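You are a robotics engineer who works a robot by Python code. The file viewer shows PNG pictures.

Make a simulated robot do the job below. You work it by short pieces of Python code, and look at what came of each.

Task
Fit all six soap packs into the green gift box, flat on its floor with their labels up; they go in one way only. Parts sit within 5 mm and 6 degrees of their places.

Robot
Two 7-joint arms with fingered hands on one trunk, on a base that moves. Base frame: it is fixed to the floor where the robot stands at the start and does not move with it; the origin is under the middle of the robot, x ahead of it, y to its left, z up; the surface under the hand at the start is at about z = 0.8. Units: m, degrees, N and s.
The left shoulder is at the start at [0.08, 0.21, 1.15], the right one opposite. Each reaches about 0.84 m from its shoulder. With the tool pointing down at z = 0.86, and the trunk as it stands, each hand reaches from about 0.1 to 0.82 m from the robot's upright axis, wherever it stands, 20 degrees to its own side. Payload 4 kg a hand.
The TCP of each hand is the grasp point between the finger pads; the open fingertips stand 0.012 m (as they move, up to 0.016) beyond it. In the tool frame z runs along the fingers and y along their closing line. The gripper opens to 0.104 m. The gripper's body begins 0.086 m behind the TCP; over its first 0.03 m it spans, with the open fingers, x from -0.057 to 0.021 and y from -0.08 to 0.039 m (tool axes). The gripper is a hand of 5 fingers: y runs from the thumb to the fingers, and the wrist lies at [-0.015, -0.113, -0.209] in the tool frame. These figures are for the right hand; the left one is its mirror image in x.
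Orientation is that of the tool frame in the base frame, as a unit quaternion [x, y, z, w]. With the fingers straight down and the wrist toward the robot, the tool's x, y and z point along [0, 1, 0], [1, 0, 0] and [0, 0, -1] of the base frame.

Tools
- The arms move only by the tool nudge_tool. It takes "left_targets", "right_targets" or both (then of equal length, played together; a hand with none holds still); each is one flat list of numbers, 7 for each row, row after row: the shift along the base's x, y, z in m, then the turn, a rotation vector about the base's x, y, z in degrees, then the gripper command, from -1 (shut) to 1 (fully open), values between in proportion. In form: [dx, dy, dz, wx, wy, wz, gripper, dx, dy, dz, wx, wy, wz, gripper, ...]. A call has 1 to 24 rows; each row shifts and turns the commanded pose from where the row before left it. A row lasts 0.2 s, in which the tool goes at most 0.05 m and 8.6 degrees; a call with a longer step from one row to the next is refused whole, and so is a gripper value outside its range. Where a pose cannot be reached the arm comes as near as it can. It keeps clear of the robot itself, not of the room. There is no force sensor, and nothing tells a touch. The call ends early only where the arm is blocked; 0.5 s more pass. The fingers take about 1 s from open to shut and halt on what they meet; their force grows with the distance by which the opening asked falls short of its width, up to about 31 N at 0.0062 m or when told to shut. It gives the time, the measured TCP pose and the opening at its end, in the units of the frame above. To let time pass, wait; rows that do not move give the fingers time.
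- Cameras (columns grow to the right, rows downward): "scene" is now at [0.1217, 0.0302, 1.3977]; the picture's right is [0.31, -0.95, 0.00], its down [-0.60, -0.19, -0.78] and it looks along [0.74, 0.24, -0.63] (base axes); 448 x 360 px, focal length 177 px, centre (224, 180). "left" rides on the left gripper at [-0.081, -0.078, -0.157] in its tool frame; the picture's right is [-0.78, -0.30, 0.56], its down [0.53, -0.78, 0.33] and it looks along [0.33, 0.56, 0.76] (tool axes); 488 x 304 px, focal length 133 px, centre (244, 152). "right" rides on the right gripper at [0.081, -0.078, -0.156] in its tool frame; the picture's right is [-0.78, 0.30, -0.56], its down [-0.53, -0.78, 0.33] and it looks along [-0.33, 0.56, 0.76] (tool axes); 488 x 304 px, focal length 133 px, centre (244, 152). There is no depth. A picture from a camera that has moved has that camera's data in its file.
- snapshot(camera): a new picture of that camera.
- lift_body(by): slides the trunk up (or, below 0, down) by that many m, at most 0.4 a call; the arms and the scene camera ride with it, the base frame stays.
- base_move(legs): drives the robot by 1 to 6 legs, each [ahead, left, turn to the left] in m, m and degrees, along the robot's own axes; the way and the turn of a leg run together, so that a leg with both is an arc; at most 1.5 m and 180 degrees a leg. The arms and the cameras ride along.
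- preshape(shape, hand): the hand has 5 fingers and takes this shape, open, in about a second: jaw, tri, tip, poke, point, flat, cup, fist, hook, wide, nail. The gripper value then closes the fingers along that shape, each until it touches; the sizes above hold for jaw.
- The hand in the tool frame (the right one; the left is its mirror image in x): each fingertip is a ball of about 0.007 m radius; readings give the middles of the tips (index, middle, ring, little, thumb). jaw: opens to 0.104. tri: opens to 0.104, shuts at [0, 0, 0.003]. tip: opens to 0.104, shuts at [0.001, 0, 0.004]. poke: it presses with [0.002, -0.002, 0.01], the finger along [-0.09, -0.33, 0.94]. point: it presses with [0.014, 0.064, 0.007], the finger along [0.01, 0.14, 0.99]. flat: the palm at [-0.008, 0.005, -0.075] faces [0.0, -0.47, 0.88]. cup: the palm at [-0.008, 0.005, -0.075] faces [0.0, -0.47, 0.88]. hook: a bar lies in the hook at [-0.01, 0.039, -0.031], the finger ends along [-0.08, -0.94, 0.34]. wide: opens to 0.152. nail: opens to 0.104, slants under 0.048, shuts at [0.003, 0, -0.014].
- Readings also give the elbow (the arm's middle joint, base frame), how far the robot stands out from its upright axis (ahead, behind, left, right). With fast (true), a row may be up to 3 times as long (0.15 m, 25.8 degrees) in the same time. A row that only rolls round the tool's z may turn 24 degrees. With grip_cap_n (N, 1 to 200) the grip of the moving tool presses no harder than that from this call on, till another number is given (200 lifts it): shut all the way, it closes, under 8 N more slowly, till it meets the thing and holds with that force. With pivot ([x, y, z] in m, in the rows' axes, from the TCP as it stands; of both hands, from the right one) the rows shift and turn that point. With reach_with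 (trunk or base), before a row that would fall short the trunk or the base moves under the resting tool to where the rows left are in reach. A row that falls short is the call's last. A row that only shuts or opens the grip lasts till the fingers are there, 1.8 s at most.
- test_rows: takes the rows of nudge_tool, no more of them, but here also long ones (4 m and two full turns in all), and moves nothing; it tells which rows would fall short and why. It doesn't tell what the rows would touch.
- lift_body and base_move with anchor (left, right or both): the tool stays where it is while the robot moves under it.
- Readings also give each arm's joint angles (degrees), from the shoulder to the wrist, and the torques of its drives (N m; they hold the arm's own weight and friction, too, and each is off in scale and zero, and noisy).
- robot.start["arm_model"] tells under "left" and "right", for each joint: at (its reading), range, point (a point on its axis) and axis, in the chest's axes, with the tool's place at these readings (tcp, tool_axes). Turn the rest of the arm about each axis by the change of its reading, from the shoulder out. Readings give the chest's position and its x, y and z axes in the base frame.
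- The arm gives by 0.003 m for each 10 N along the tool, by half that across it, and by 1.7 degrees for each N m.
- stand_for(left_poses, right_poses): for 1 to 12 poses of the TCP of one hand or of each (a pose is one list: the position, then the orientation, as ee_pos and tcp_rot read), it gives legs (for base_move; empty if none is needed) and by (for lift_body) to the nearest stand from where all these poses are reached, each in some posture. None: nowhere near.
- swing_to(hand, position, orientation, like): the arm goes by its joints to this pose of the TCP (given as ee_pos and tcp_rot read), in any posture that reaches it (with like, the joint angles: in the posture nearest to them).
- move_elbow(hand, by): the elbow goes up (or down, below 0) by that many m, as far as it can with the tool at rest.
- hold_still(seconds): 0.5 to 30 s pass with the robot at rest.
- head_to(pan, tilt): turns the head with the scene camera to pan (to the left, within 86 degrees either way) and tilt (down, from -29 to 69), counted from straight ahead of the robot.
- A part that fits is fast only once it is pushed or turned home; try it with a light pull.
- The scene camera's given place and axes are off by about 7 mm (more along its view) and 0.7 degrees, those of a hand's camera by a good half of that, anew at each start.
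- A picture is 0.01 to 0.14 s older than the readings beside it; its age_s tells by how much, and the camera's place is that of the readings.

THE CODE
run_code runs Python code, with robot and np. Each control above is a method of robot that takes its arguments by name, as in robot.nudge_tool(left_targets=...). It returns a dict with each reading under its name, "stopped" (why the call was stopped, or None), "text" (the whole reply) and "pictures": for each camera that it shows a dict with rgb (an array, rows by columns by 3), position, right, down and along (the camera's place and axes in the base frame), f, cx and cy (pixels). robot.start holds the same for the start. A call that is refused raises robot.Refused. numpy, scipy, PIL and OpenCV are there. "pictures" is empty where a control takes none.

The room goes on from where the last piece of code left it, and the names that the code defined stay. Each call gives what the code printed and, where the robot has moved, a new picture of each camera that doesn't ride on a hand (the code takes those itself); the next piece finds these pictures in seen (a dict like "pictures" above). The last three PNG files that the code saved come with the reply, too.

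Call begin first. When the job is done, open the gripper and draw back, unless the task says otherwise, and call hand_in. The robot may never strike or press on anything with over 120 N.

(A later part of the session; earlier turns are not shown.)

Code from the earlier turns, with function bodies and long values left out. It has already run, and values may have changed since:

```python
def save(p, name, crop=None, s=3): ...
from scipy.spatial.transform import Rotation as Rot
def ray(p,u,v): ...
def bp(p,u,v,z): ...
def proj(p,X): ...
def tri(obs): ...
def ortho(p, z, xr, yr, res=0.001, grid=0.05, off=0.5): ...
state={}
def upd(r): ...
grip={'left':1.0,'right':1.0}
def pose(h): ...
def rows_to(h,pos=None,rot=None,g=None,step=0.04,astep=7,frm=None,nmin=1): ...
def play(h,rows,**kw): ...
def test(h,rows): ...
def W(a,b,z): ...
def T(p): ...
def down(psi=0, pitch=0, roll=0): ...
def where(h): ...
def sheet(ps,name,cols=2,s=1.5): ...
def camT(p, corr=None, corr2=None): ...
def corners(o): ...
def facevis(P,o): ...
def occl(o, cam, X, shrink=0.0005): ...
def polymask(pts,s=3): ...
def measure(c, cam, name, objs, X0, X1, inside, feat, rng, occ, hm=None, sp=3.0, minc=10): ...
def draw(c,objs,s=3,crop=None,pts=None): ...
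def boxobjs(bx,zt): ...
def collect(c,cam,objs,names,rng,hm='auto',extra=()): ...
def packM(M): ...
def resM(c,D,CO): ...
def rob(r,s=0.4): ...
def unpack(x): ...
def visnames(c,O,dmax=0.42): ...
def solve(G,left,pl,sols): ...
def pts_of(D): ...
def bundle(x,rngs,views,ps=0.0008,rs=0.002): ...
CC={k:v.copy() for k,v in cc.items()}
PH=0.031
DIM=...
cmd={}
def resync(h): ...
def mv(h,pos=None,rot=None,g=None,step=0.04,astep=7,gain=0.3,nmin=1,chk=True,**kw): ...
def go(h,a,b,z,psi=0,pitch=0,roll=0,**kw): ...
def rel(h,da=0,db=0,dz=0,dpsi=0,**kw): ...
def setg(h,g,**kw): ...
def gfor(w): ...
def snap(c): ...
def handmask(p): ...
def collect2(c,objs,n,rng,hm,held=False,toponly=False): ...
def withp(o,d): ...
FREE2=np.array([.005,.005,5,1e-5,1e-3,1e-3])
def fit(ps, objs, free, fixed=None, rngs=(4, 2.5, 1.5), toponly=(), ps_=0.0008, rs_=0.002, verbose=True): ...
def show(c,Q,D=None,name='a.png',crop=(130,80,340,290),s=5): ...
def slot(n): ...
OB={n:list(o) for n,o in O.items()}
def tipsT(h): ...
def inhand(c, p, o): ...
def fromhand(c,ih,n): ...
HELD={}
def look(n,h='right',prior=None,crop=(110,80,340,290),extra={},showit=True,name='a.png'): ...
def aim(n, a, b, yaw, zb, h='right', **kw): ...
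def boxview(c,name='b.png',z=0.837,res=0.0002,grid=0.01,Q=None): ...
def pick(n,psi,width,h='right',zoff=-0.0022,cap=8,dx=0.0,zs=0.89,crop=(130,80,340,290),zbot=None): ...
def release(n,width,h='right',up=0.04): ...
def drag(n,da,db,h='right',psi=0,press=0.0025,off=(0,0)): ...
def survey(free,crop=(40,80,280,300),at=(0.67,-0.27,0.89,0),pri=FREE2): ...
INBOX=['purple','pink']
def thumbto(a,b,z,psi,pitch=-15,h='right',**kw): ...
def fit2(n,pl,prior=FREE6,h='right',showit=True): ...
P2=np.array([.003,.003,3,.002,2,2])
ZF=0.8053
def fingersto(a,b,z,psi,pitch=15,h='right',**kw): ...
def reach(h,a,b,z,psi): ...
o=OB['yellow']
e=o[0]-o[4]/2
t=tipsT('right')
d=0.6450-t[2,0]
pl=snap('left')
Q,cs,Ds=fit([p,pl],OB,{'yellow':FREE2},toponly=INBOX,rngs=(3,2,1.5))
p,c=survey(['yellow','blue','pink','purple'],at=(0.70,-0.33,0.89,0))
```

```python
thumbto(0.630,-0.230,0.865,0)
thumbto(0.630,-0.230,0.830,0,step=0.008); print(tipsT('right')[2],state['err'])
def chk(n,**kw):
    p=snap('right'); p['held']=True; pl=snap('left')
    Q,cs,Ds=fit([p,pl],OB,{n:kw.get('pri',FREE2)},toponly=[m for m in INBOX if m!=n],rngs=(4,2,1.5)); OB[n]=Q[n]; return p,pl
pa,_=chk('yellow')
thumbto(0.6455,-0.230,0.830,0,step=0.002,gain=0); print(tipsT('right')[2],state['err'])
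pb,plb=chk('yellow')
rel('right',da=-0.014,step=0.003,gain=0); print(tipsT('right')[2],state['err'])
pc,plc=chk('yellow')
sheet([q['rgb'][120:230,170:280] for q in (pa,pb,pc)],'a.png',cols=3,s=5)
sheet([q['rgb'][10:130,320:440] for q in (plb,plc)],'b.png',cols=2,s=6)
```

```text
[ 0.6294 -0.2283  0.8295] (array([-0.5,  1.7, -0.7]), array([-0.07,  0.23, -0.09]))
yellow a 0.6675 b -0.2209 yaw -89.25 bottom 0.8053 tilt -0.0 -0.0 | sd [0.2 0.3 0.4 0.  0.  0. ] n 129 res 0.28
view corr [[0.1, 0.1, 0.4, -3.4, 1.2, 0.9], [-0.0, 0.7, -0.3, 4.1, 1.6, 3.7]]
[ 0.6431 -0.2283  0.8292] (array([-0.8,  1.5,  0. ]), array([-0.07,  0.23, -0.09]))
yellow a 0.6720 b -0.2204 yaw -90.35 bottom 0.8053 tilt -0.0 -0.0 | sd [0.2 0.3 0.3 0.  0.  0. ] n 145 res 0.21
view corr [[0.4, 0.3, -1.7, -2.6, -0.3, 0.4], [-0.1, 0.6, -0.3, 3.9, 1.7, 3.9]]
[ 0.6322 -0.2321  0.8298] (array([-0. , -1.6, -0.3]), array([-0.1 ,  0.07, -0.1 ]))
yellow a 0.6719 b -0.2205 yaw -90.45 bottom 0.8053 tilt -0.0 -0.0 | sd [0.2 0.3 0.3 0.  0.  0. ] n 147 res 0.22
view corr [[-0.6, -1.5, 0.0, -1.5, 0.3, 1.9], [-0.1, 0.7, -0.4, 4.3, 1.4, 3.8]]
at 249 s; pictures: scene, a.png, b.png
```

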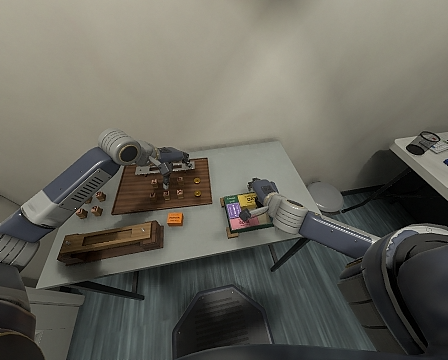

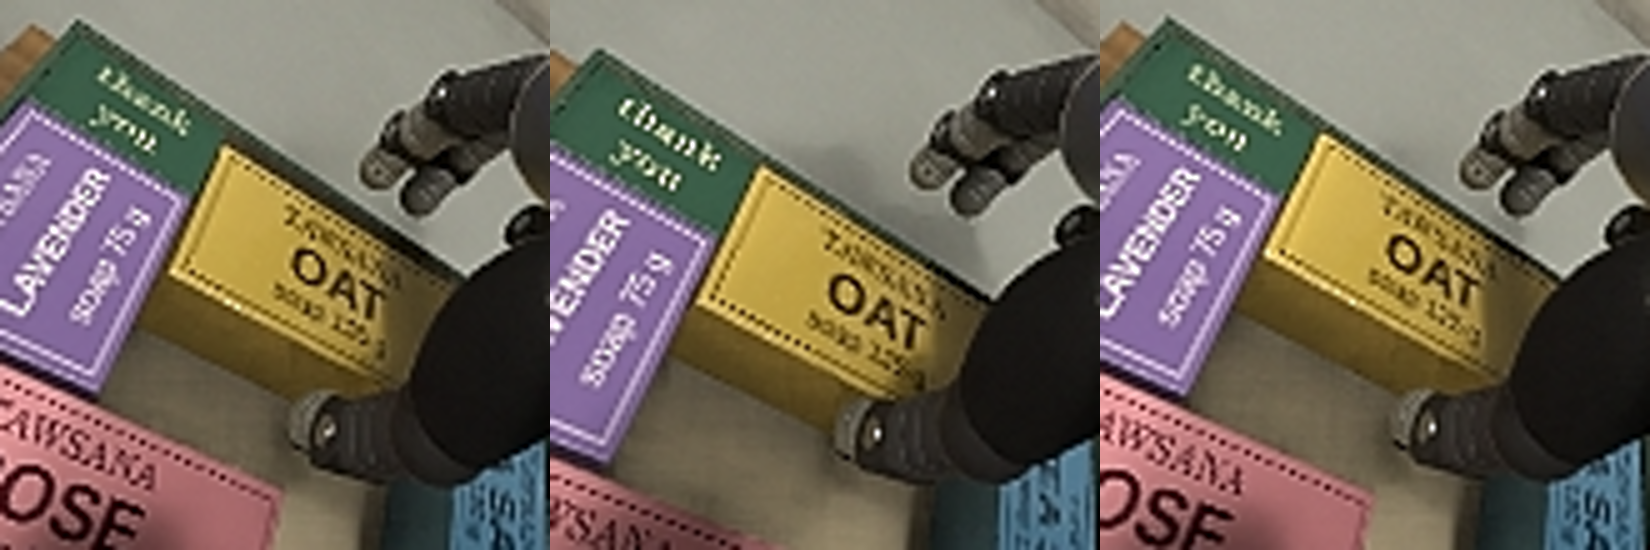

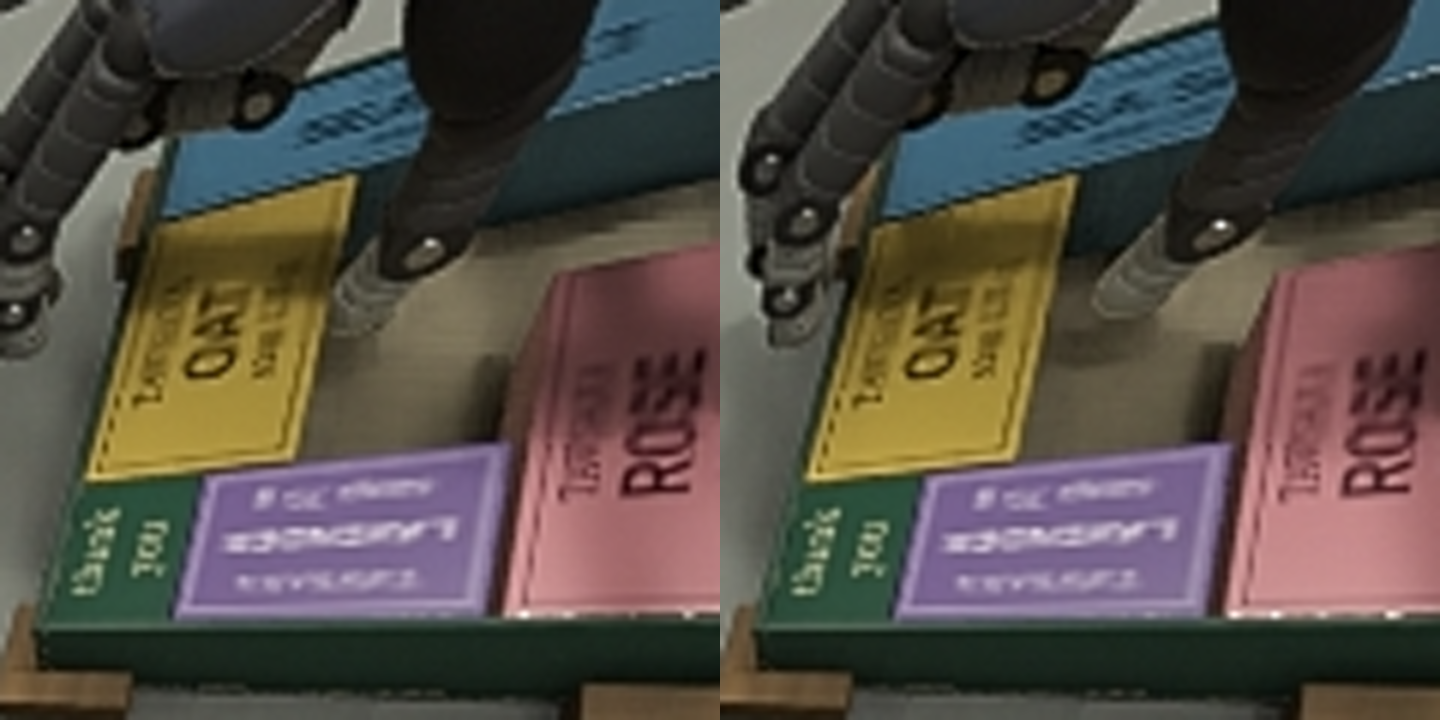

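```python
rel('right',dz=0.045,step=0.012)
p,c=survey(['yellow'],at=(0.70,-0.33,0.89,0))
go('right',0.66,-0.45,0.97,10)
upd(robot.preshape(shape='tri',hand='left')); grip['left']=1
lv=[]
for a,b,z,psi,pi,ro in [(0.74,-0.08,0.92,0,0,0),(0.72,-0.12,0.92,-45,0,0),(0.68,-0.12,0.93,0,22,0),(0.68,-0.10,0.93,0,-20,0),(0.70,-0.12,0.93,0,0,22),(0.68,-0.16,0.91,25,0,0)]:
    try:
        go('left',a,b,z,psi,pi,ro); lv.append(snap('left')); where('left')
    except RuntimeError as e: print(e)
sheet(lv,'a.png',cols=3,s=1.2)
```

```text
yellow a 0.6718 b -0.2216 yaw -90.44 bottom 0.8053 tilt -0.0 -0.0 | sd [0.2 0.2 0.3 0.  0.  0. ] n 98 res 0.32
view corr [[0.3, 0.2, -0.3, -0.5, -0.1, -1.2]]
yellow off its place (mm, deg) [-0.1  0.2] -0.2
left T [ 0.7396 -0.0818  0.9208] psi 0.1 z [-0.004 -0.001 -1.   ] w 0.1023 J [5.2, 63.6, -75.5, 88.9, 26.8, -92.3, 72.6] elbow [0.577 0.222 1.062]
left T [ 0.7208 -0.1223  0.9198] psi -45.0 z [-0.003  0.003 -1.   ] w 0.1023 J [11.6, 65.3, -76.4, 89.1, 47.6, -68.9, 28.1] elbow [0.576 0.251 1.061]
left T [ 0.6796 -0.1217  0.9302] psi 0.3 z [-0.376  0.    -0.927] w 0.1023 J [-4.5, 70.2, -68.4, 77.7, 50.4, -101.2, 71.8] elbow [0.593 0.178 1.081]
left T [ 0.6805 -0.1006  0.9296] psi -0.2 z [ 0.347 -0.003 -0.938] w 0.1023 J [0.6, 66.8, -94.6, 104.1, 9.5, -102.4, 96.6] elbow [0.59  0.202 1.07 ]
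left T [ 0.7    -0.12    0.9297] psi 0.1 z [-0.     0.378 -0.926] w 0.1023 J [-16.5, 75.1, -82.2, 73.6, 33.3, -109.0, 73.2] elbow [0.598 0.116 1.109]
left T [ 0.6805 -0.161   0.9087] psi 25.1 z [-0.006 -0.003 -1.   ] w 0.1023 J [-20.0, 68.0, -74.4, 73.3, 28.5, -110.1, 104.9] elbow [0.578 0.103 1.07 ]
at 265 s; pictures: scene, b.png, a.png
```

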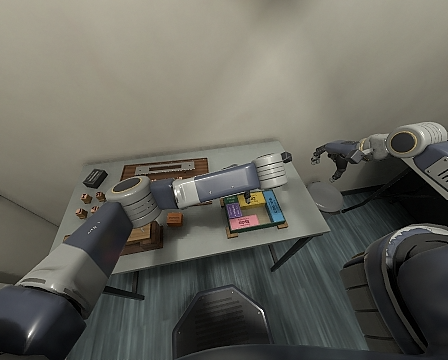

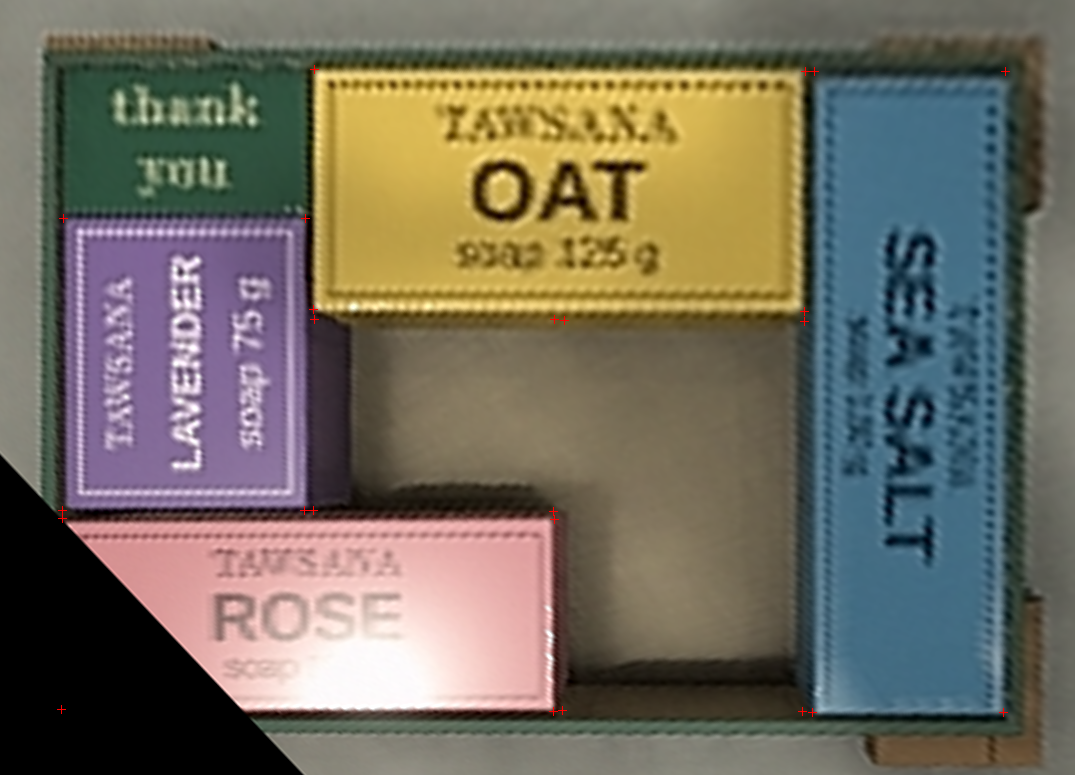

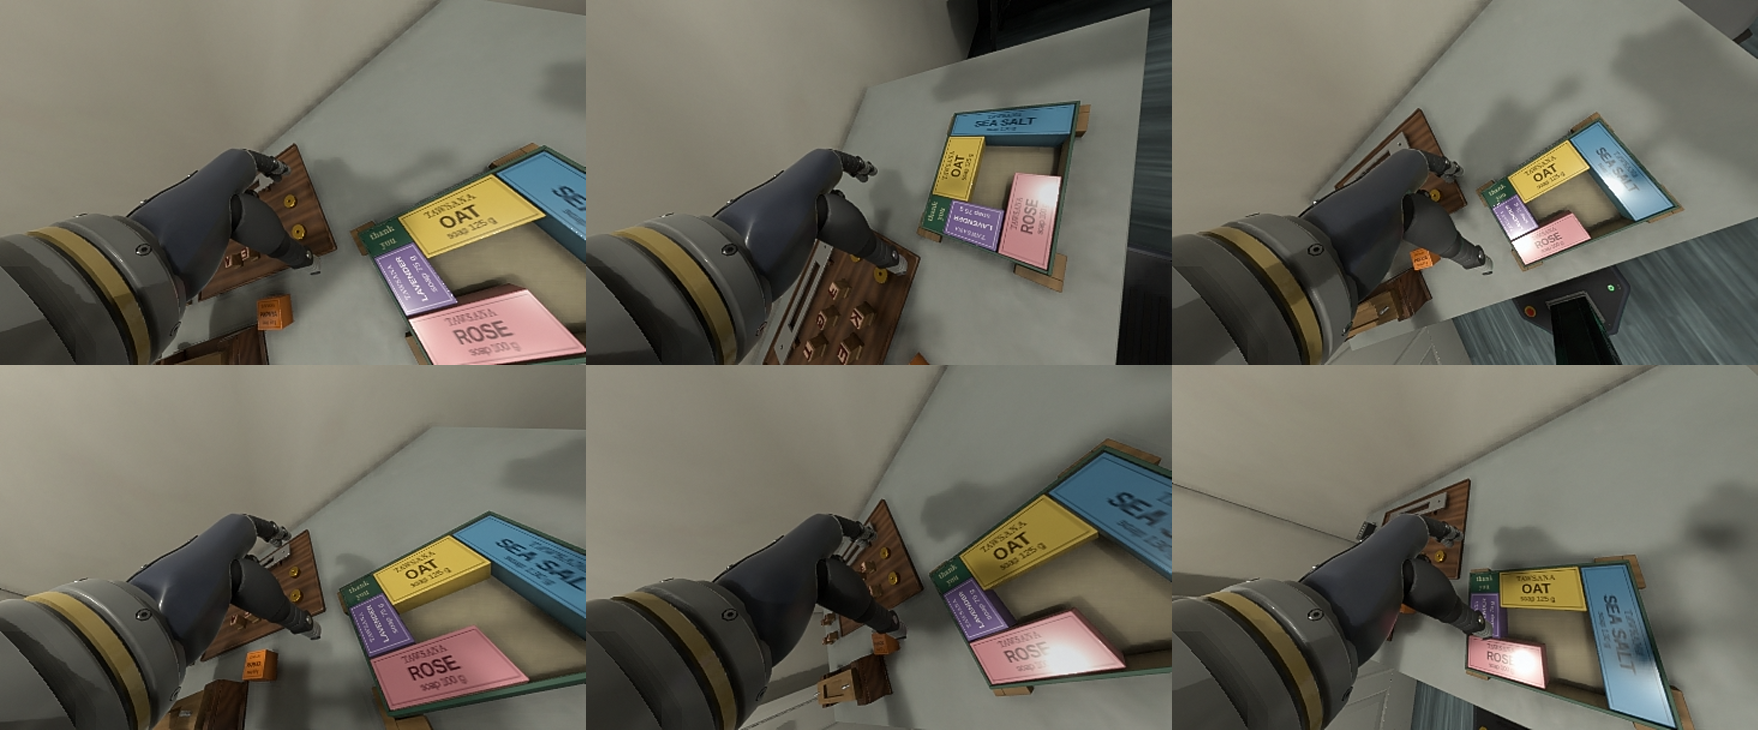

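```python
OB['pink'][:3]=[0.5864,-0.1707,90.3]; OB['blue'][:3]=[0.6310,-0.2916,179.7]; OB['purple'][:3]=[0.6376,-0.1463,0.1]; OB['yellow'][:3]=[0.6719,-0.2211,-90.3]
def viewcorr(p,c):
    c0=camT(p,CC[p['cam']]); R0_=np.stack([c0['right'],c0['down'],c0['along']],1); R1=np.stack([c['right'],c['down'],c['along']],1)
    return np.concatenate([R0_.T@(c['position']-c0['position']),Rot.from_matrix(R0_.T@R1).as_rotvec()])
for it in range(2):
    Q,cs,Ds=fit(lv,OB,{n:FREE2*[.2,.2,.2,1,1,1] for n in INBOX},ps_=0.003 if it==0 else 0.001,rs_=0.005 if it==0 else 0.002,rngs=(4,2,1.5),toponly=INBOX)
    V=np.array([viewcorr(p,c) for p,c in zip(lv,cs)]); CC['left']=CC['left']+V.mean(0); print(CC['left']*1000,V.std(0)*1000)
    for n in INBOX: OB[n]=Q[n]
s=slot('black'); reach('left',s[0],s[1],0.85,0)
go('left',0.70,0.10,0.96,-10); where('left')
o=OB['black']; reach('left',o[0],o[1],0.83,-22)
print(robot.stand_for(left_poses=[list(W(o[0],o[1],z))+list(down(-22).as_quat()) for z in (0.828,0.92)])['text'])
```

```text
purple a 0.6377 b -0.1470 yaw 0.00 bottom 0.8053 tilt -0.0 -0.0 | sd [0.1 0.1 0.3 0.  0.  0. ] n 329 res 0.38
pink a 0.5861 b -0.1714 yaw 89.94 bottom 0.8053 tilt 0.0 0.0 | sd [0.1 0.1 0.1 0.  0.  0. ] n 516 res 0.30
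blue a 0.6310 b -0.2920 yaw 179.67 bottom 0.8050 tilt -0.0 -0.0 | sd [0.1 0.1 0.1 0.  0.  0. ] n 642 res 0.19
yellow a 0.6722 b -0.2218 yaw -90.11 bottom 0.8053 tilt -0.0 -0.0 | sd [0.1 0.1 0.1 0.  0.  0. ] n 551 res 0.39
view corr [[-1.0, 1.9, -0.1, 0.3, 3.7, -0.8], [0.9, 1.0, -0.2, 1.6, 0.5, 3.7], [1.0, 2.8, 0.4, -0.7, 3.5, 0.2], [-1.9, 4.2, 0.0, 3.0, 3.7, -0.2], [-0.8, 0.8, -1.7, 0.8, -1.2, 7.1], [0.4, 3.1, 0.7, -0.8, 1.7, 3.7]]
[ 2.9854  1.48    0.3927 -0.287  -5.9642 10.0067] [1.0548 1.2034 0.741  1.3221 1.8707 2.7769]
purple a 0.6376 b -0.1471 yaw -0.01 bottom 0.8053 tilt -0.0 -0.0 | sd [0.1 0.1 0.3 0.  0.  0. ] n 333 res 0.38
pink a 0.5863 b -0.1717 yaw 90.17 bottom 0.8053 tilt 0.0 0.0 | sd [0.1 0.1 0.1 0.  0.  0. ] n 582 res 0.50
blue a 0.6310 b -0.2923 yaw 179.65 bottom 0.8050 tilt -0.0 0.0 | sd [0.1 0.1 0.1 0.  0.  0. ] n 670 res 0.18
yellow a 0.6721 b -0.2220 yaw -90.16 bottom 0.8053 tilt -0.0 -0.0 | sd [0.1 0.1 0.1 0.  0.  0. ] n 576 res 0.40
view corr [[-0.7, -0.8, -0.5, -1.5, 0.8, -2.1], [0.6, -1.1, 0.1, 1.4, 0.4, 0.1], [1.3, 0.4, 0.3, -0.4, 1.3, -0.9], [-1.2, 1.1, 0.1, 0.5, 1.0, -0.5], [-1.7, 1.0, 0.6, 1.6, 1.4, -1.0], [0.6, 1.2, 0.7, -0.3, 0.2, 0.7]]
[ 2.8089  1.7788  0.6079 -0.0884 -5.1075  9.3828] [1.0945 0.9121 0.397  1.0616 0.4492 0.8916]
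left 0 every row is in reach
left fingertips at the last pose, as now bent (base frame): [[0.712, -0.007, 0.848], [0.707, 0.009, 0.847], [0.639, 0.001, 0.905], [0.634, 0.012, 0.912], [0.598, -0.041, 0.848]]
left T [0.6994 0.1022 0.9616] psi -10.2 z [ 0.003 -0.001 -1.   ] w 0.1023 J [48.4, 67.2, -80.0, 117.2, 44.0, -85.3, 50.1] elbow [0.48  0.397 1.069]
left -22 every row is in reach
left fingertips at the last pose, as now bent (base frame): [[0.77, 0.675, 0.827], [0.771, 0.692, 0.826], [0.706, 0.71, 0.885], [0.705, 0.722, 0.892], [0.652, 0.687, 0.828]]
legs: [[0.075, 0.075, 0.0]]
by: 0.0
at 268 s; pictures: scene
```

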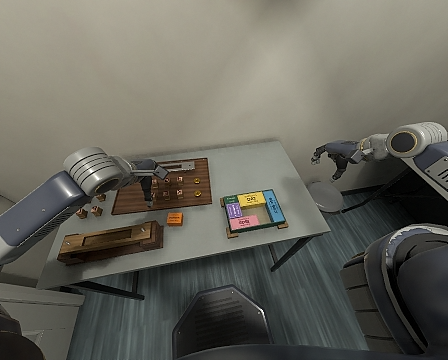

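```python
upd(robot.lift_body(by=-0.03)); resync('left'); resync('right')
o=OB['black']
go('left',0.82,0.40,0.93,-22); where('left'); pa=snap('left')
go('left',o[0],o[1],0.885,o[2],step=0.02); where('left'); print(state['err']); pb=snap('left'); pb['held']=True
Q,cs,Ds=fit([pa,pb],OB,{'black':FREE2},rngs=(5,3,1.5)); OB['black']=Q['black']
show(cs[1],Q,Ds[1],crop=(170,90,370,280))
sheet([ortho(c,0.835,(0.70,1.03),(0.28,0.52),res=0.0005,grid=0.02) for c in cs],'b.png',s=1.2)
```

```text
left T [0.8194 0.4016 0.93  ] psi -21.9 z [ 0.  0. -1.] w 0.1023 J [63.3, 74.2, -67.3, 62.9, 82.8, -69.2, -29.6] elbow [0.428 0.447 1.069]
left T [0.9056 0.3961 0.8846] psi -21.9 z [ 0.  0. -1.] w 0.1023 J [43.7, 75.8, -63.2, 32.6, 83.9, -62.7, -42.4] elbow [0.51  0.393 1.077]
(array([ 0.4,  0.9, -0.4]), array([0. , 0. , 0.1]))
black a 0.9048 b 0.3958 yaw -22.05 bottom 0.8016 tilt -0.0 -0.0 | sd [0.8 0.8 0.7 0.  0.  0. ] n 76 res 0.10
view corr [[0.2, -0.4, -0.0, 0.8, 0.5, -0.0], [-0.1, 0.4, 0.2, -0.6, -0.2, 0.1]]
at 273 s; pictures: scene, a.png, b.png
```

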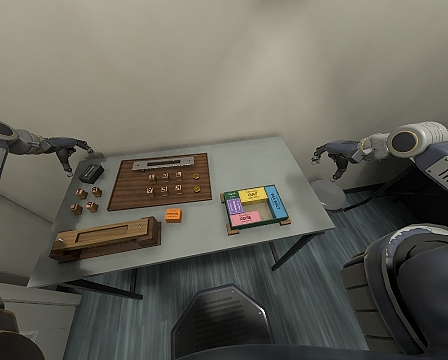

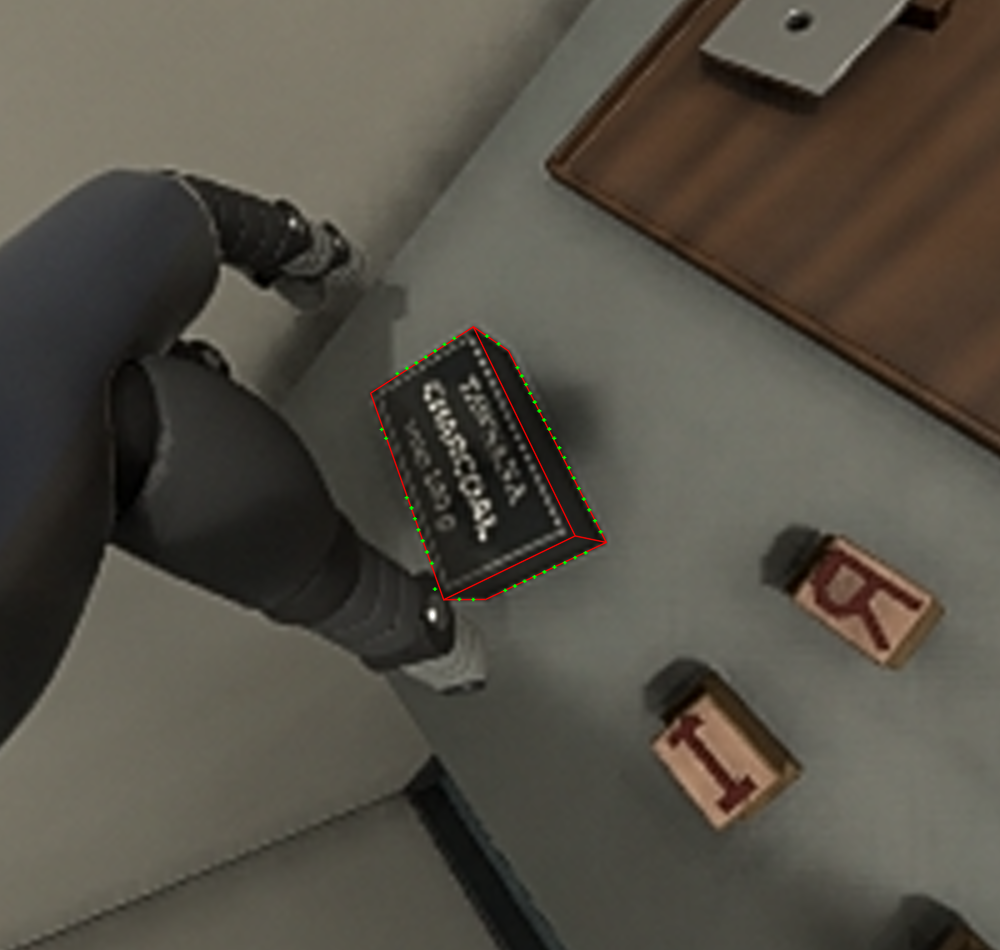

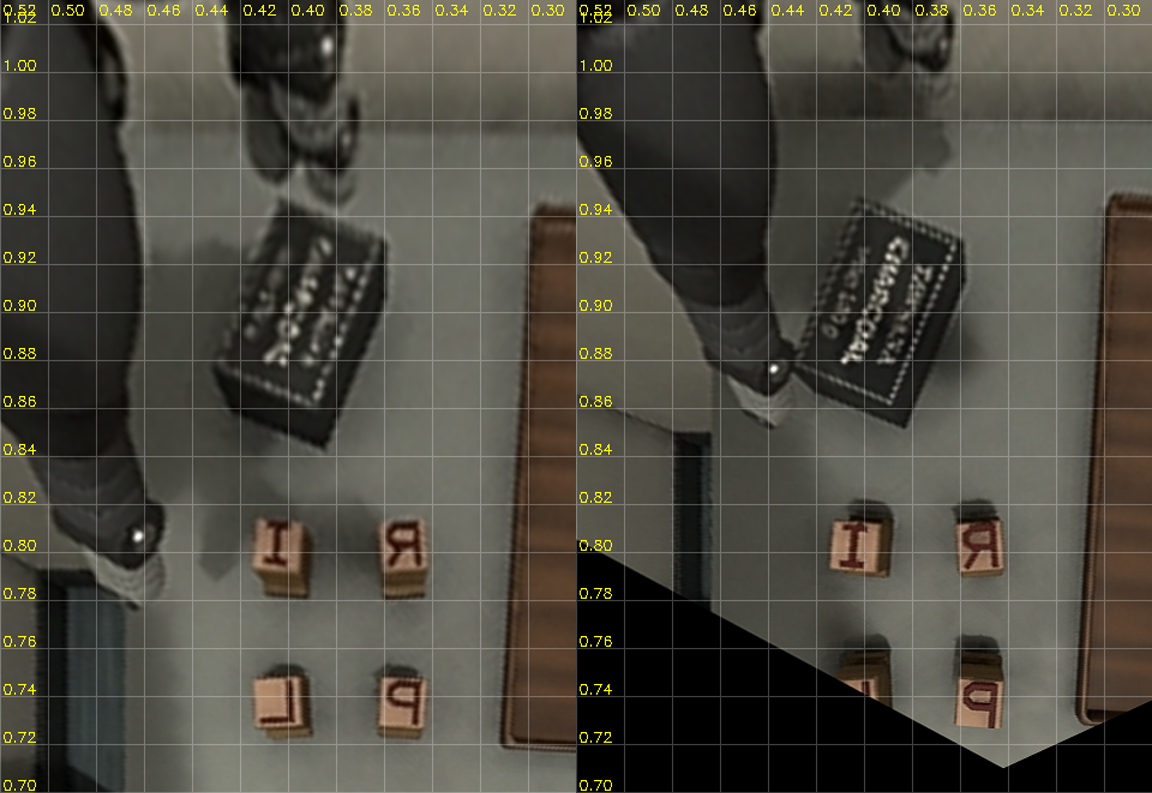

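```python
o=OB['black']; h='left'; n='black'
go(h,o[0],o[1],0.850,o[2],g=gfor(0.097),step=0.015); print(state['err'],tipsT(h))
go(h,o[0],o[1],0.8302,o[2],step=0.007); print(state['err'],tipsT(h)); where(h)
setg(h,-1,grip_cap_n=9); print('width',state[h+'_gripper_width']); print(tipsT(h))
p=snap(h); p['held']=True; Q,cs,Ds=fit([p],OB,{n:FREE2})
HELD.update(ih=inhand(cs[0],p,Q[n]),o=Q[n],cmd=cmd[h],pg=p); IH0=HELD['ih']
show(cs[0],Q,Ds[0],crop=(170,90,370,280),name='c.png')
rel(h,dz=0.012,step=0.006,gain=0); rel(h,dz=0.05,step=0.02)
Q,cs,Ds=look(n,h,prior=P2,crop=(170,90,370,280))
sheet([HELD['pg']['rgb'][120:250,190:320],HELD['p']['rgb'][120:250,190:320]],'b.png',s=6)
```

```text
(array([ 2.2, -1.5, -1.5]), array([-0.05,  0.1 ,  0.13])) [[0.956  0.3652 0.8443]
 [0.9623 0.3817 0.8446]
 [0.8539 0.4158 0.8456]]
(array([ 0.7, -0.8,  0.8]), array([-0.05,  0.1 ,  0.13])) [[0.9546 0.366  0.8268]
 [0.9609 0.3825 0.8271]
 [0.8525 0.4172 0.8288]]
left T [0.9056 0.395  0.831 ] psi -21.9 z [-0.002 -0.001 -1.   ] w 0.0963 J [42.2, 71.6, -64.1, 28.6, 85.2, -57.7, -47.2] elbow [0.51  0.383 1.057]
width 0.0785
[[0.9427 0.3714 0.826 ]
 [0.9493 0.3864 0.8269]
 [0.8639 0.4119 0.8271]]
black a 0.9030 b 0.3959 yaw -22.00 bottom 0.8016 tilt -0.0 -0.0 | sd [1.1 0.9 0.7 0.  0.  0. ] n 37 res 0.08
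view corr [[0.3, 0.1, 0.4, -0.1, 0.4, -0.0]]
black a 0.9030 b 0.3957 yaw -22.64 bottom 0.8636 tilt -0.0 -0.3 | sd [1.1 0.9 0.8 1.3 1.8 1.8] n 38 res 0.05
view corr [[0.1, 0.0, 0.2, -0.0, 0.1, -0.0]]
tip bottoms [0.8801 0.8809 0.8811] width 0.0787 slot [ 0.6069 -0.2466 -0.198 ]
at 279 s; pictures: scene, c.png, a.png, b.png
```

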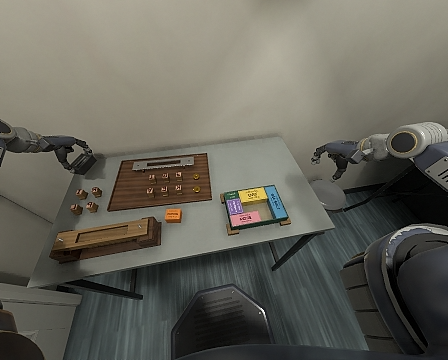

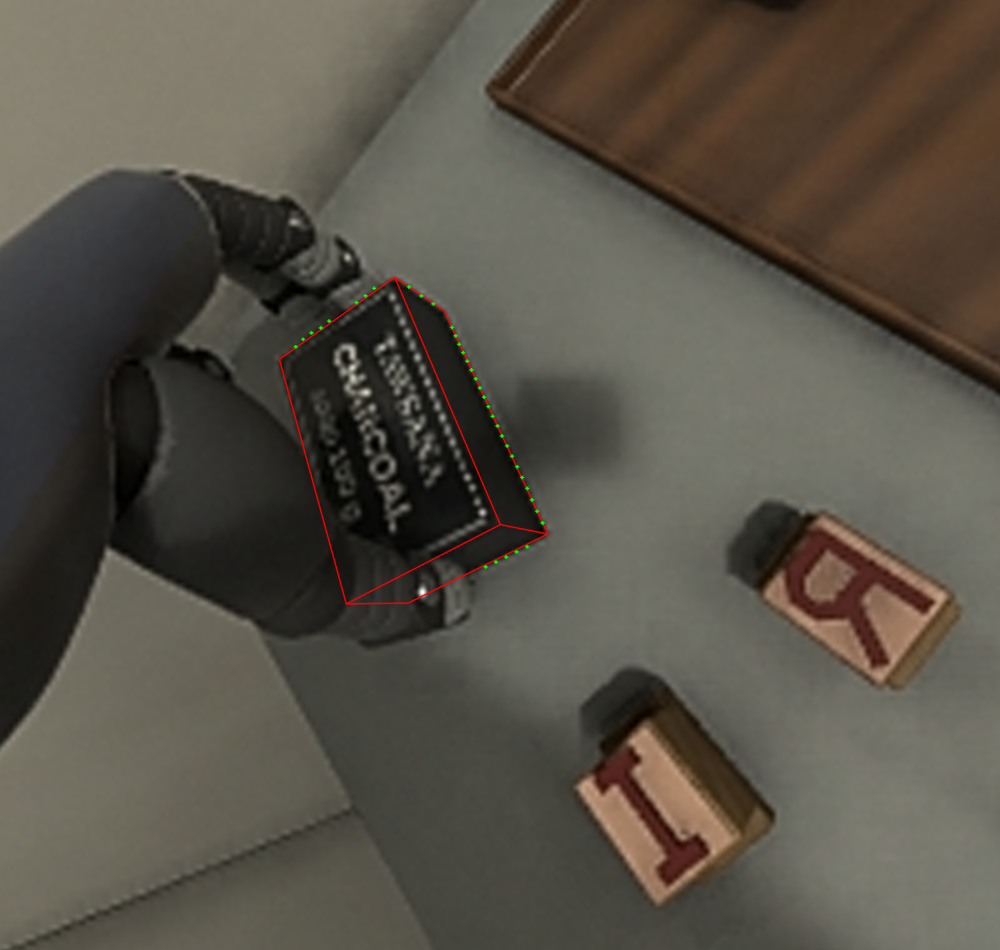

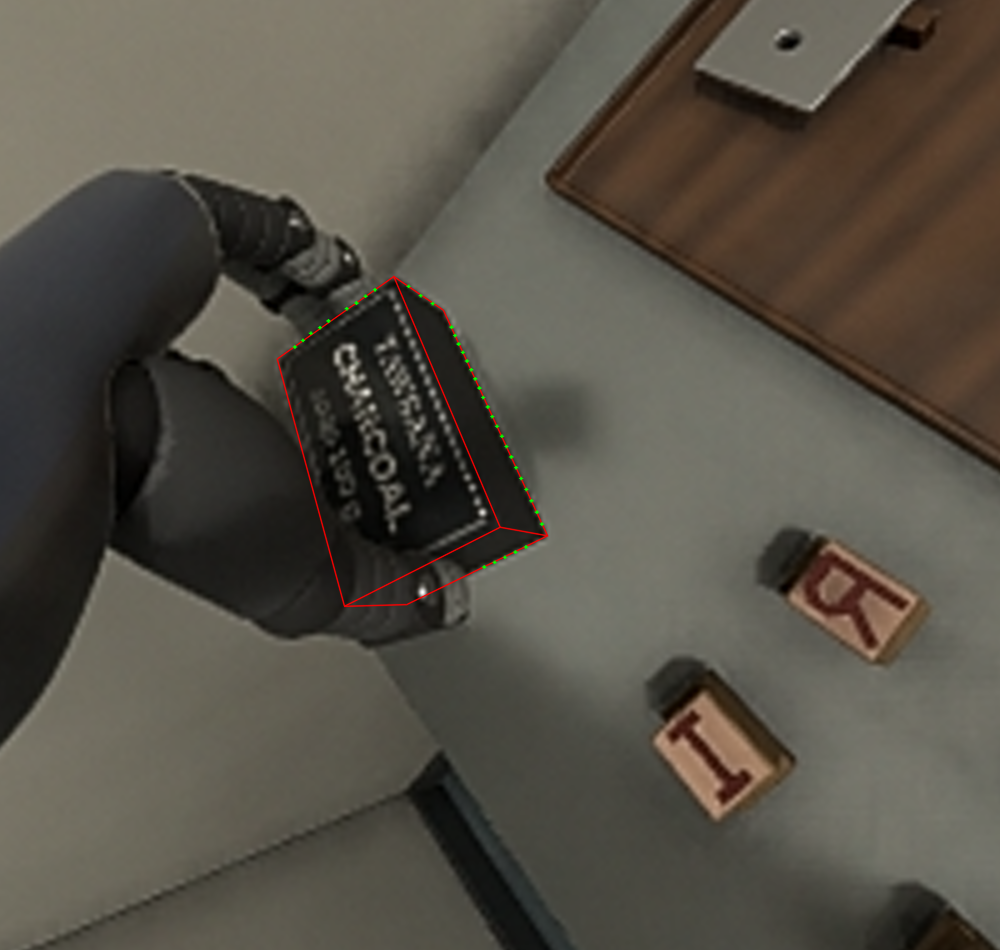

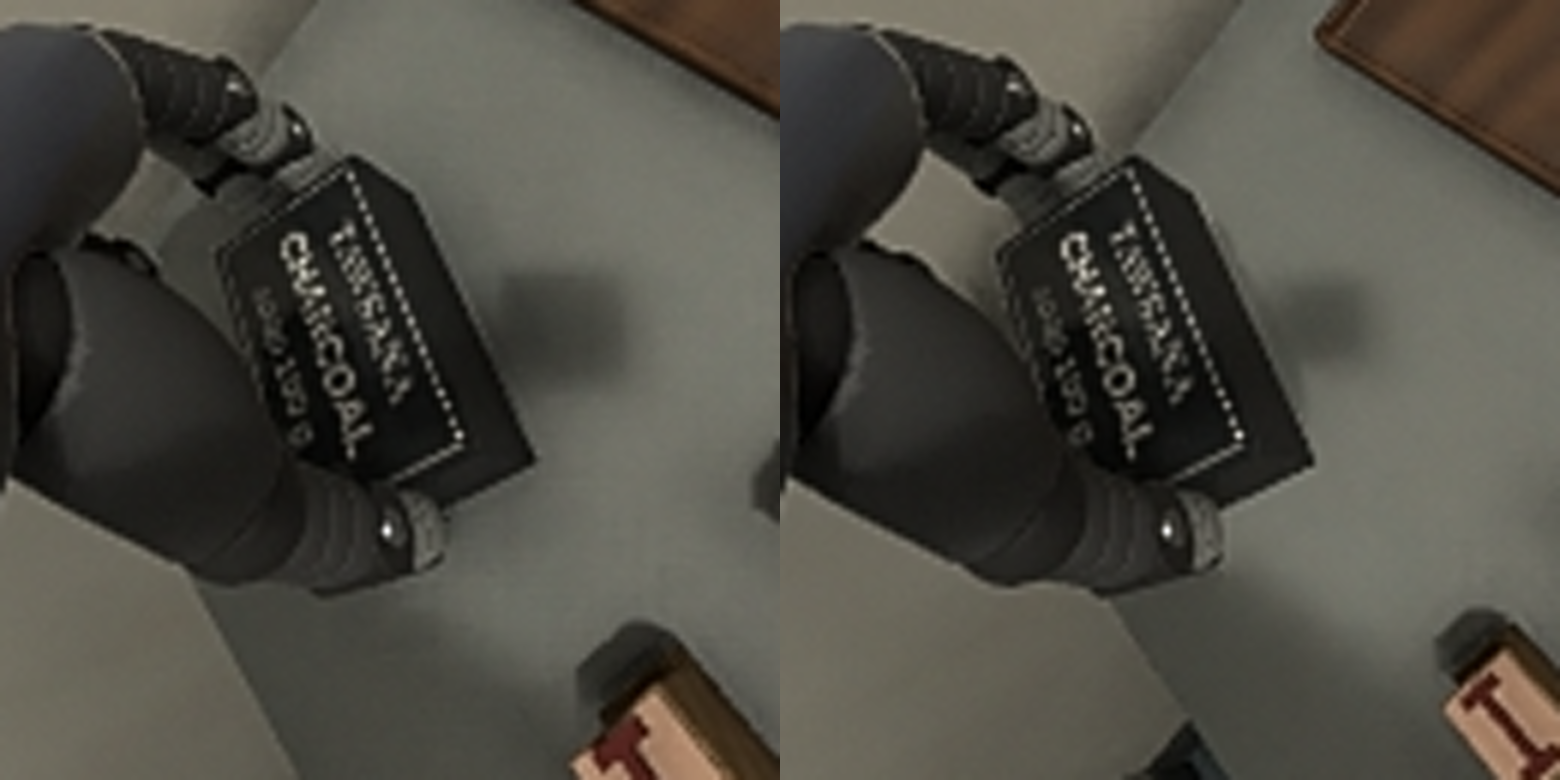

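```python
HELD['ih']=IH0 if False else HELD['ih']
go('right',0.75,-0.45,0.93,55)
s=slot('black')
aim('black',0.85,0.36,-22,0.92,h='left',step=0.02)
aim('black',0.70,0.05,-10,0.92,h='left',step=0.025); where('left')
upd(robot.lift_body(by=0.03)); 
HELD['o']=withp(HELD['o'],[0,0,0,0.03,0,0]); HELD['cmd']=(HELD['cmd'][0]+[0,0,0.03],HELD['cmd'][1]); resync('left'); resync('right')
go('right',0.75,-0.45,0.92,55)
aim('black',0.6073,-0.2465,s[2],0.88,h='left',step=0.025); where('left')
aim('black',0.6073,-0.2465,s[2],0.848,h='left',step=0.01); where('left'); print(state['err'])
pr=snap('right'); p=snap('left')
sheet([p,pr],'a.png',cols=1,s=2.5)
```

```text
left T [0.7027 0.0503 0.9496] psi -9.6 z [-0.004  0.002 -1.   ] w 0.075 J [36.8, 75.9, -79.9, 114.3, 47.7, -87.8, 61.6] elbow [0.533 0.37  1.078]
left T [ 0.6085 -0.2447  0.9098] psi 0.6 z [ 0.004  0.001 -1.   ] w 0.0772 J [-28.9, 72.5, -82.0, 75.2, 34.0, -100.1, 98.6] elbow [0.577 0.06  1.099]
left T [ 0.6082 -0.2451  0.8759] psi 0.6 z [ 0.003 -0.    -1.   ] w 0.074 J [-29.3, 68.9, -83.7, 73.2, 31.2, -96.8, 99.9] elbow [0.566 0.062 1.079]
(array([-1.2,  1.1, -0.8]), array([ 0.01, -0.2 ,  0.27]))
at 293 s; pictures: scene, a.png
```

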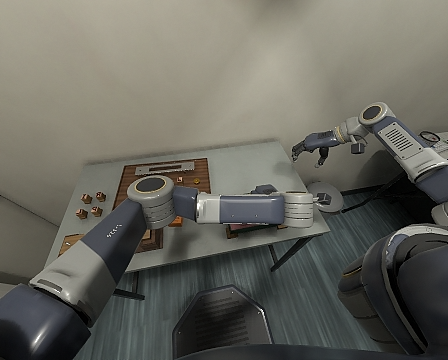

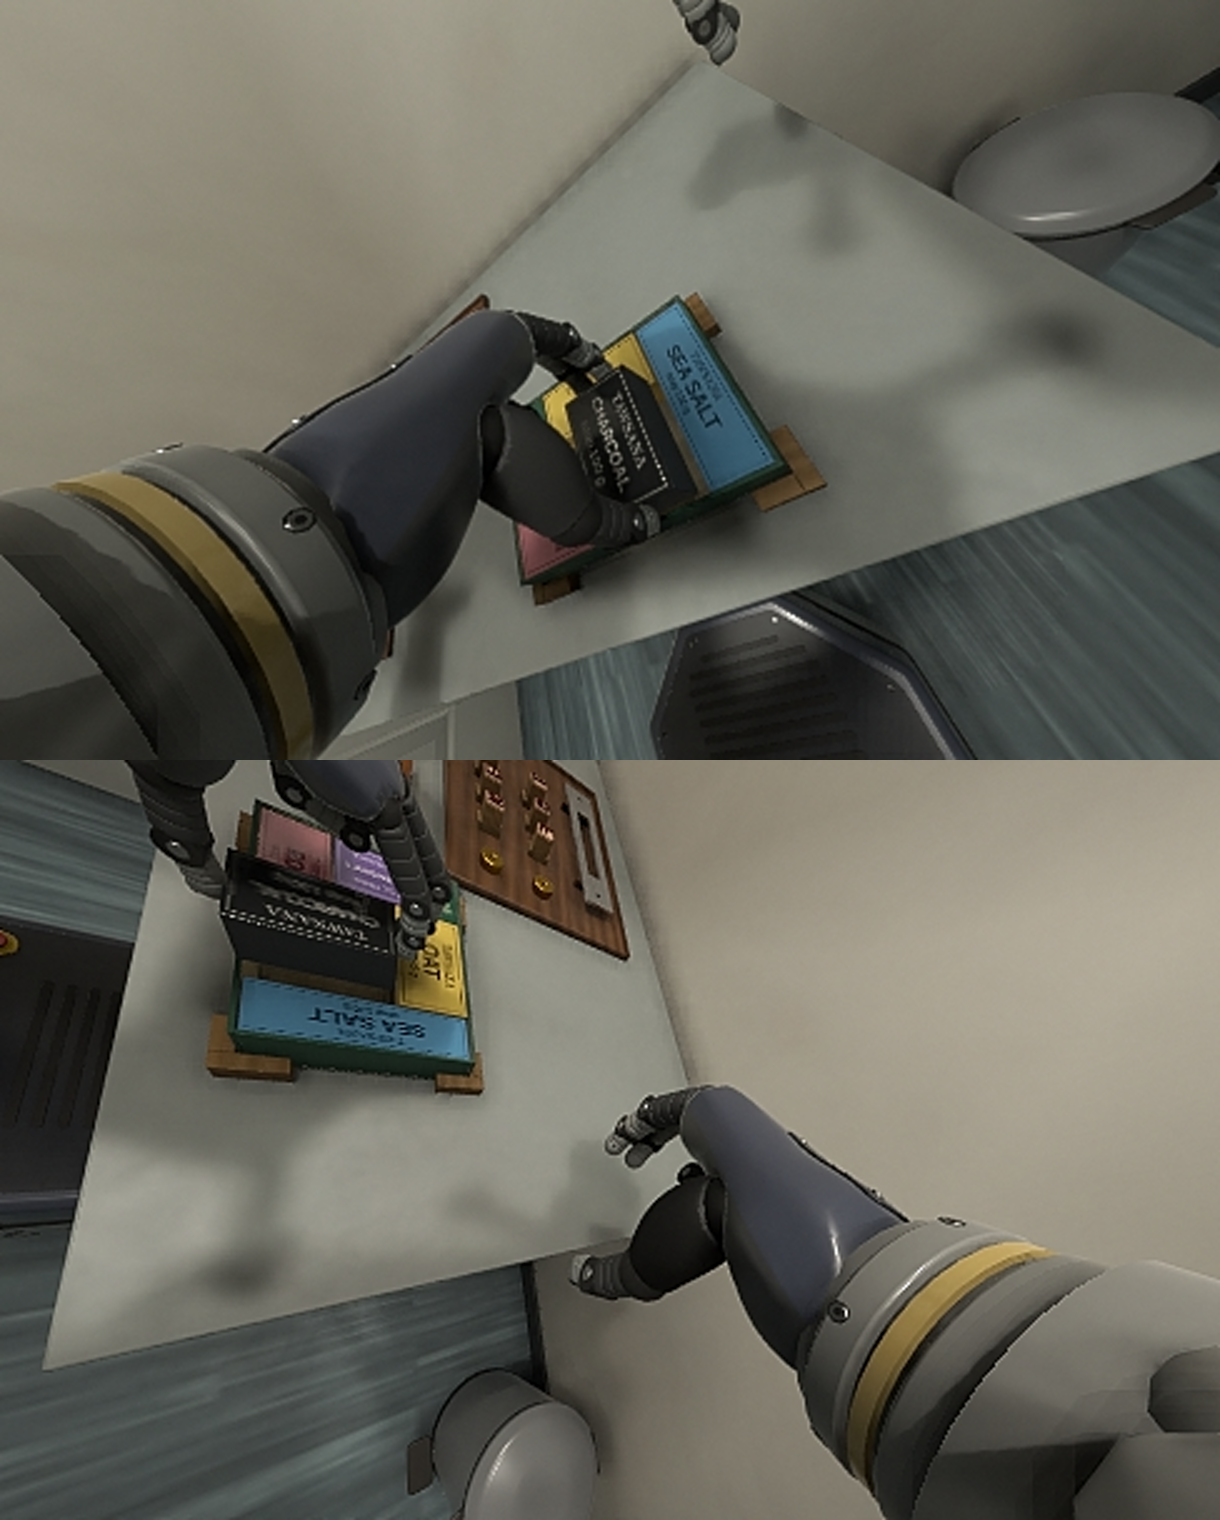

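```python
def fitL(prior=P2,showit=True,n='black'):
    pr=snap('right'); p=snap('left'); p['held']=True; h='left'
    OB[n]=fromhand(camT(p,CC[h]),HELD['ih'],n); print('predicted',np.array(OB[n])[[0,1,2,5,7,8]])
    Q,cs,Ds=fit([p,pr],OB,{n:prior},toponly=INBOX,rngs=(3,2,1.5),ps_=0.0012)
    HELD['ih']=inhand(cs[0],p,Q[n]); HELD['o']=Q[n]; HELD['cmd']=cmd[h]; HELD['p']=p; HELD['pr']=pr; OB[n]=Q[n]
    print('tip bottoms',np.round(tipsT(h)[:,2]-0.007,4),'bottom corners',np.round(corners(Q[n])[:4],4).tolist())
    if showit:
        show(cs[0],Q,Ds[0],crop=(195,105,335,245),s=7); show(cs[1],Q,Ds[1],name='b.png',crop=(70,0,210,140),s=7)
    return Q,cs,Ds
Q,cs,Ds=fitL()
for n in INBOX+['inner']: print(n,np.round(corners(OB[n])[4:,:2],4).tolist())
```

```text
predicted [ 0.6051 -0.2465  0.2528  0.8478  0.0327 -0.6427]
black a 0.6053 b -0.2458 yaw 0.59 bottom 0.8476 tilt -0.0 -0.2 | sd [0.2 0.4 0.6 0.4 1.1 0.8] n 116 res 0.08
view corr [[-0.6, 0.3, 1.5, -0.3, -0.7, -0.9], [-0.1, -0.9, -0.5, 1.2, -0.6, 0.9]]
tip bottoms [0.8649 0.8653 0.8659] bottom corners [[0.6441, -0.2214, 0.8477], [0.5661, -0.2222, 0.8475], [0.5666, -0.2702, 0.8475], [0.6446, -0.2694, 0.8477]]
purple [[0.6668, -0.1229], [0.6084, -0.1229], [0.6084, -0.1713], [0.6668, -0.1713]]
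pink [[0.567, -0.1226], [0.5673, -0.2209], [0.6056, -0.2208], [0.6053, -0.1225]]
blue [[0.5667, -0.3111], [0.6949, -0.3118], [0.6952, -0.2736], [0.567, -0.2729]]
yellow [[0.6959, -0.2711], [0.6962, -0.173], [0.6482, -0.1729], [0.6479, -0.271]]
inner [[0.5668, -0.1211], [0.5662, -0.3118], [0.6971, -0.3122], [0.6978, -0.1216]]
at 293 s; pictures: a.png, b.png
```

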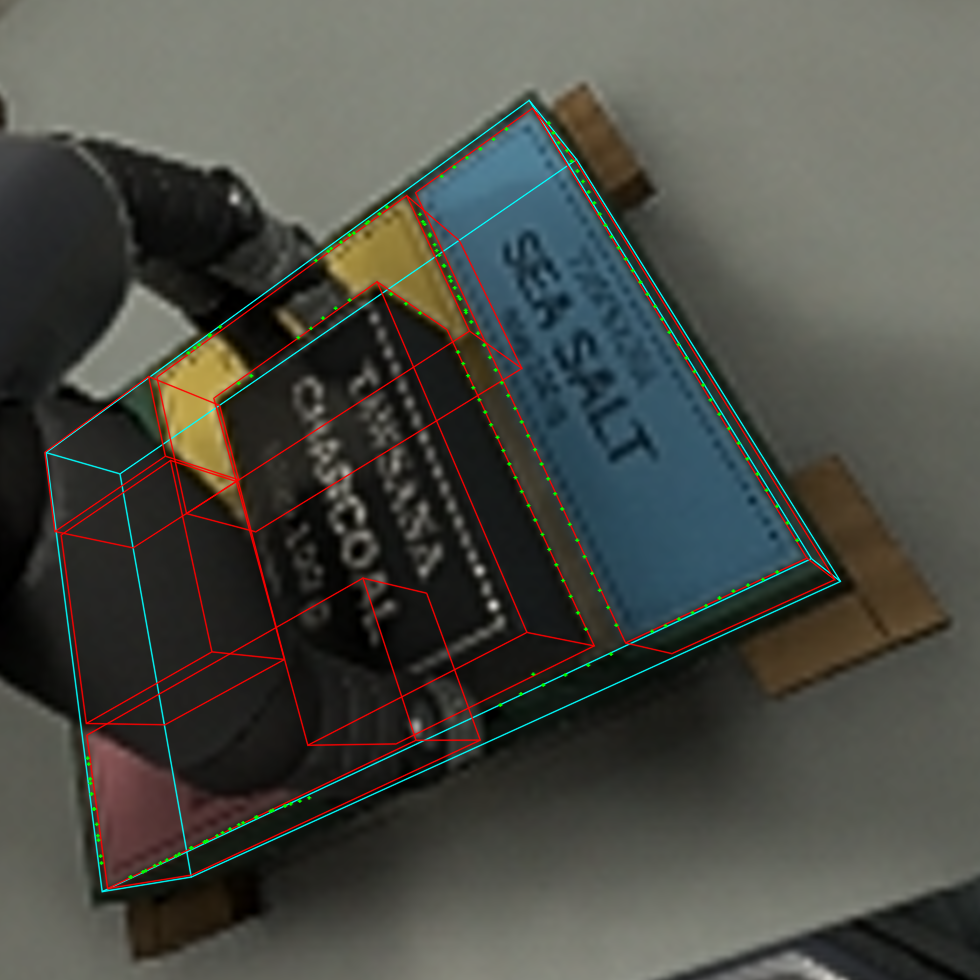

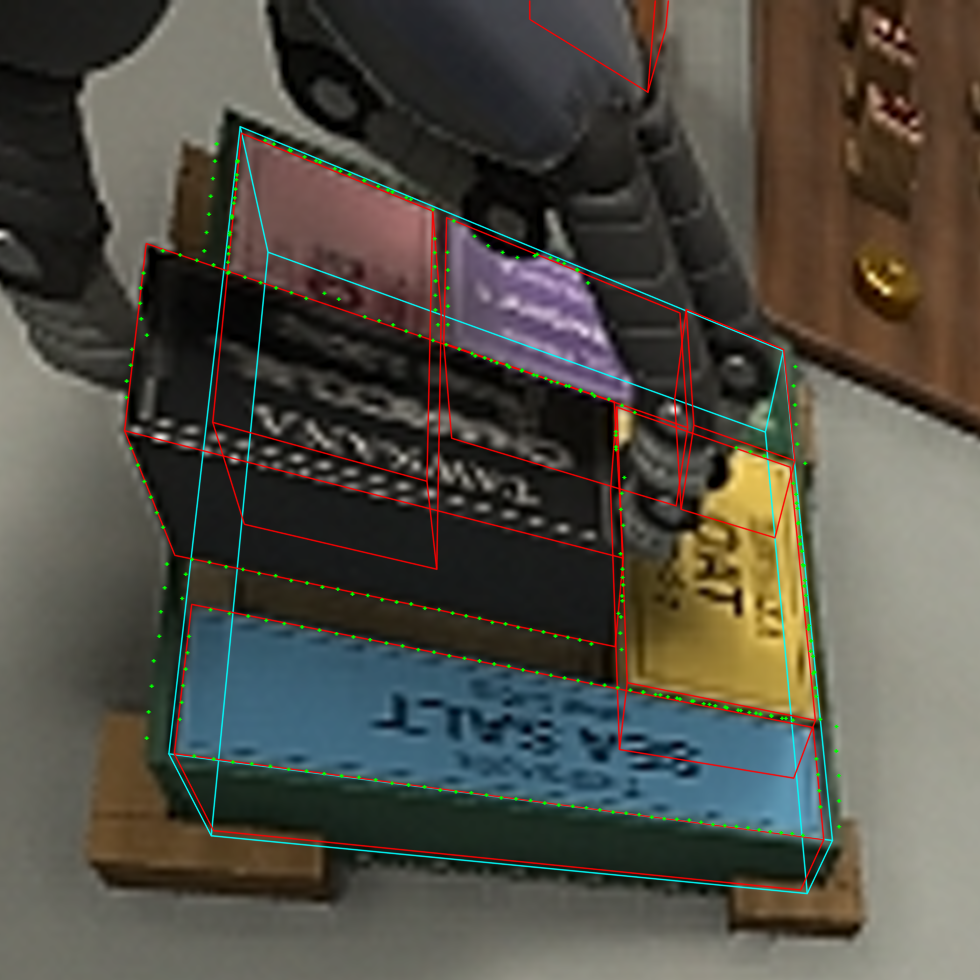

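```python
tgt=(0.6073,-0.2468,-0.2)
aim('black',*tgt,0.8405,h='left',step=0.003); print(state['err'])
Q,cs,Ds=fitL(showit=False)
o=Q['black']
if abs(o[0]-tgt[0])>0.0006 or abs(o[1]-tgt[1])>0.0009:
    aim('black',*tgt,0.8395,h='left',step=0.003); print(state['err'])
    Q,cs,Ds=fitL()
```

```text
(array([-2. ,  0.5,  0.5]), array([ 0.17, -0.23,  0.07]))
predicted [ 0.6065 -0.2478 -0.4314  0.8415  0.1532 -0.0876]
black a 0.6076 b -0.2469 yaw -0.38 bottom 0.8409 tilt -0.4 0.0 | sd [0.2 0.4 0.6 0.5 1.2 0.8] n 110 res 0.08
view corr [[-0.6, -0.1, 1.2, 0.4, -0.6, -0.3], [-0.2, -1.1, -0.3, 1.2, -0.7, 1.0]]
tip bottoms [0.8591 0.8596 0.8601] bottom corners [[0.6468, -0.2233, 0.8407], [0.5688, -0.2228, 0.8407], [0.5684, -0.2708, 0.8411], [0.6464, -0.2713, 0.841]]
at 294 s; pictures: scene
```

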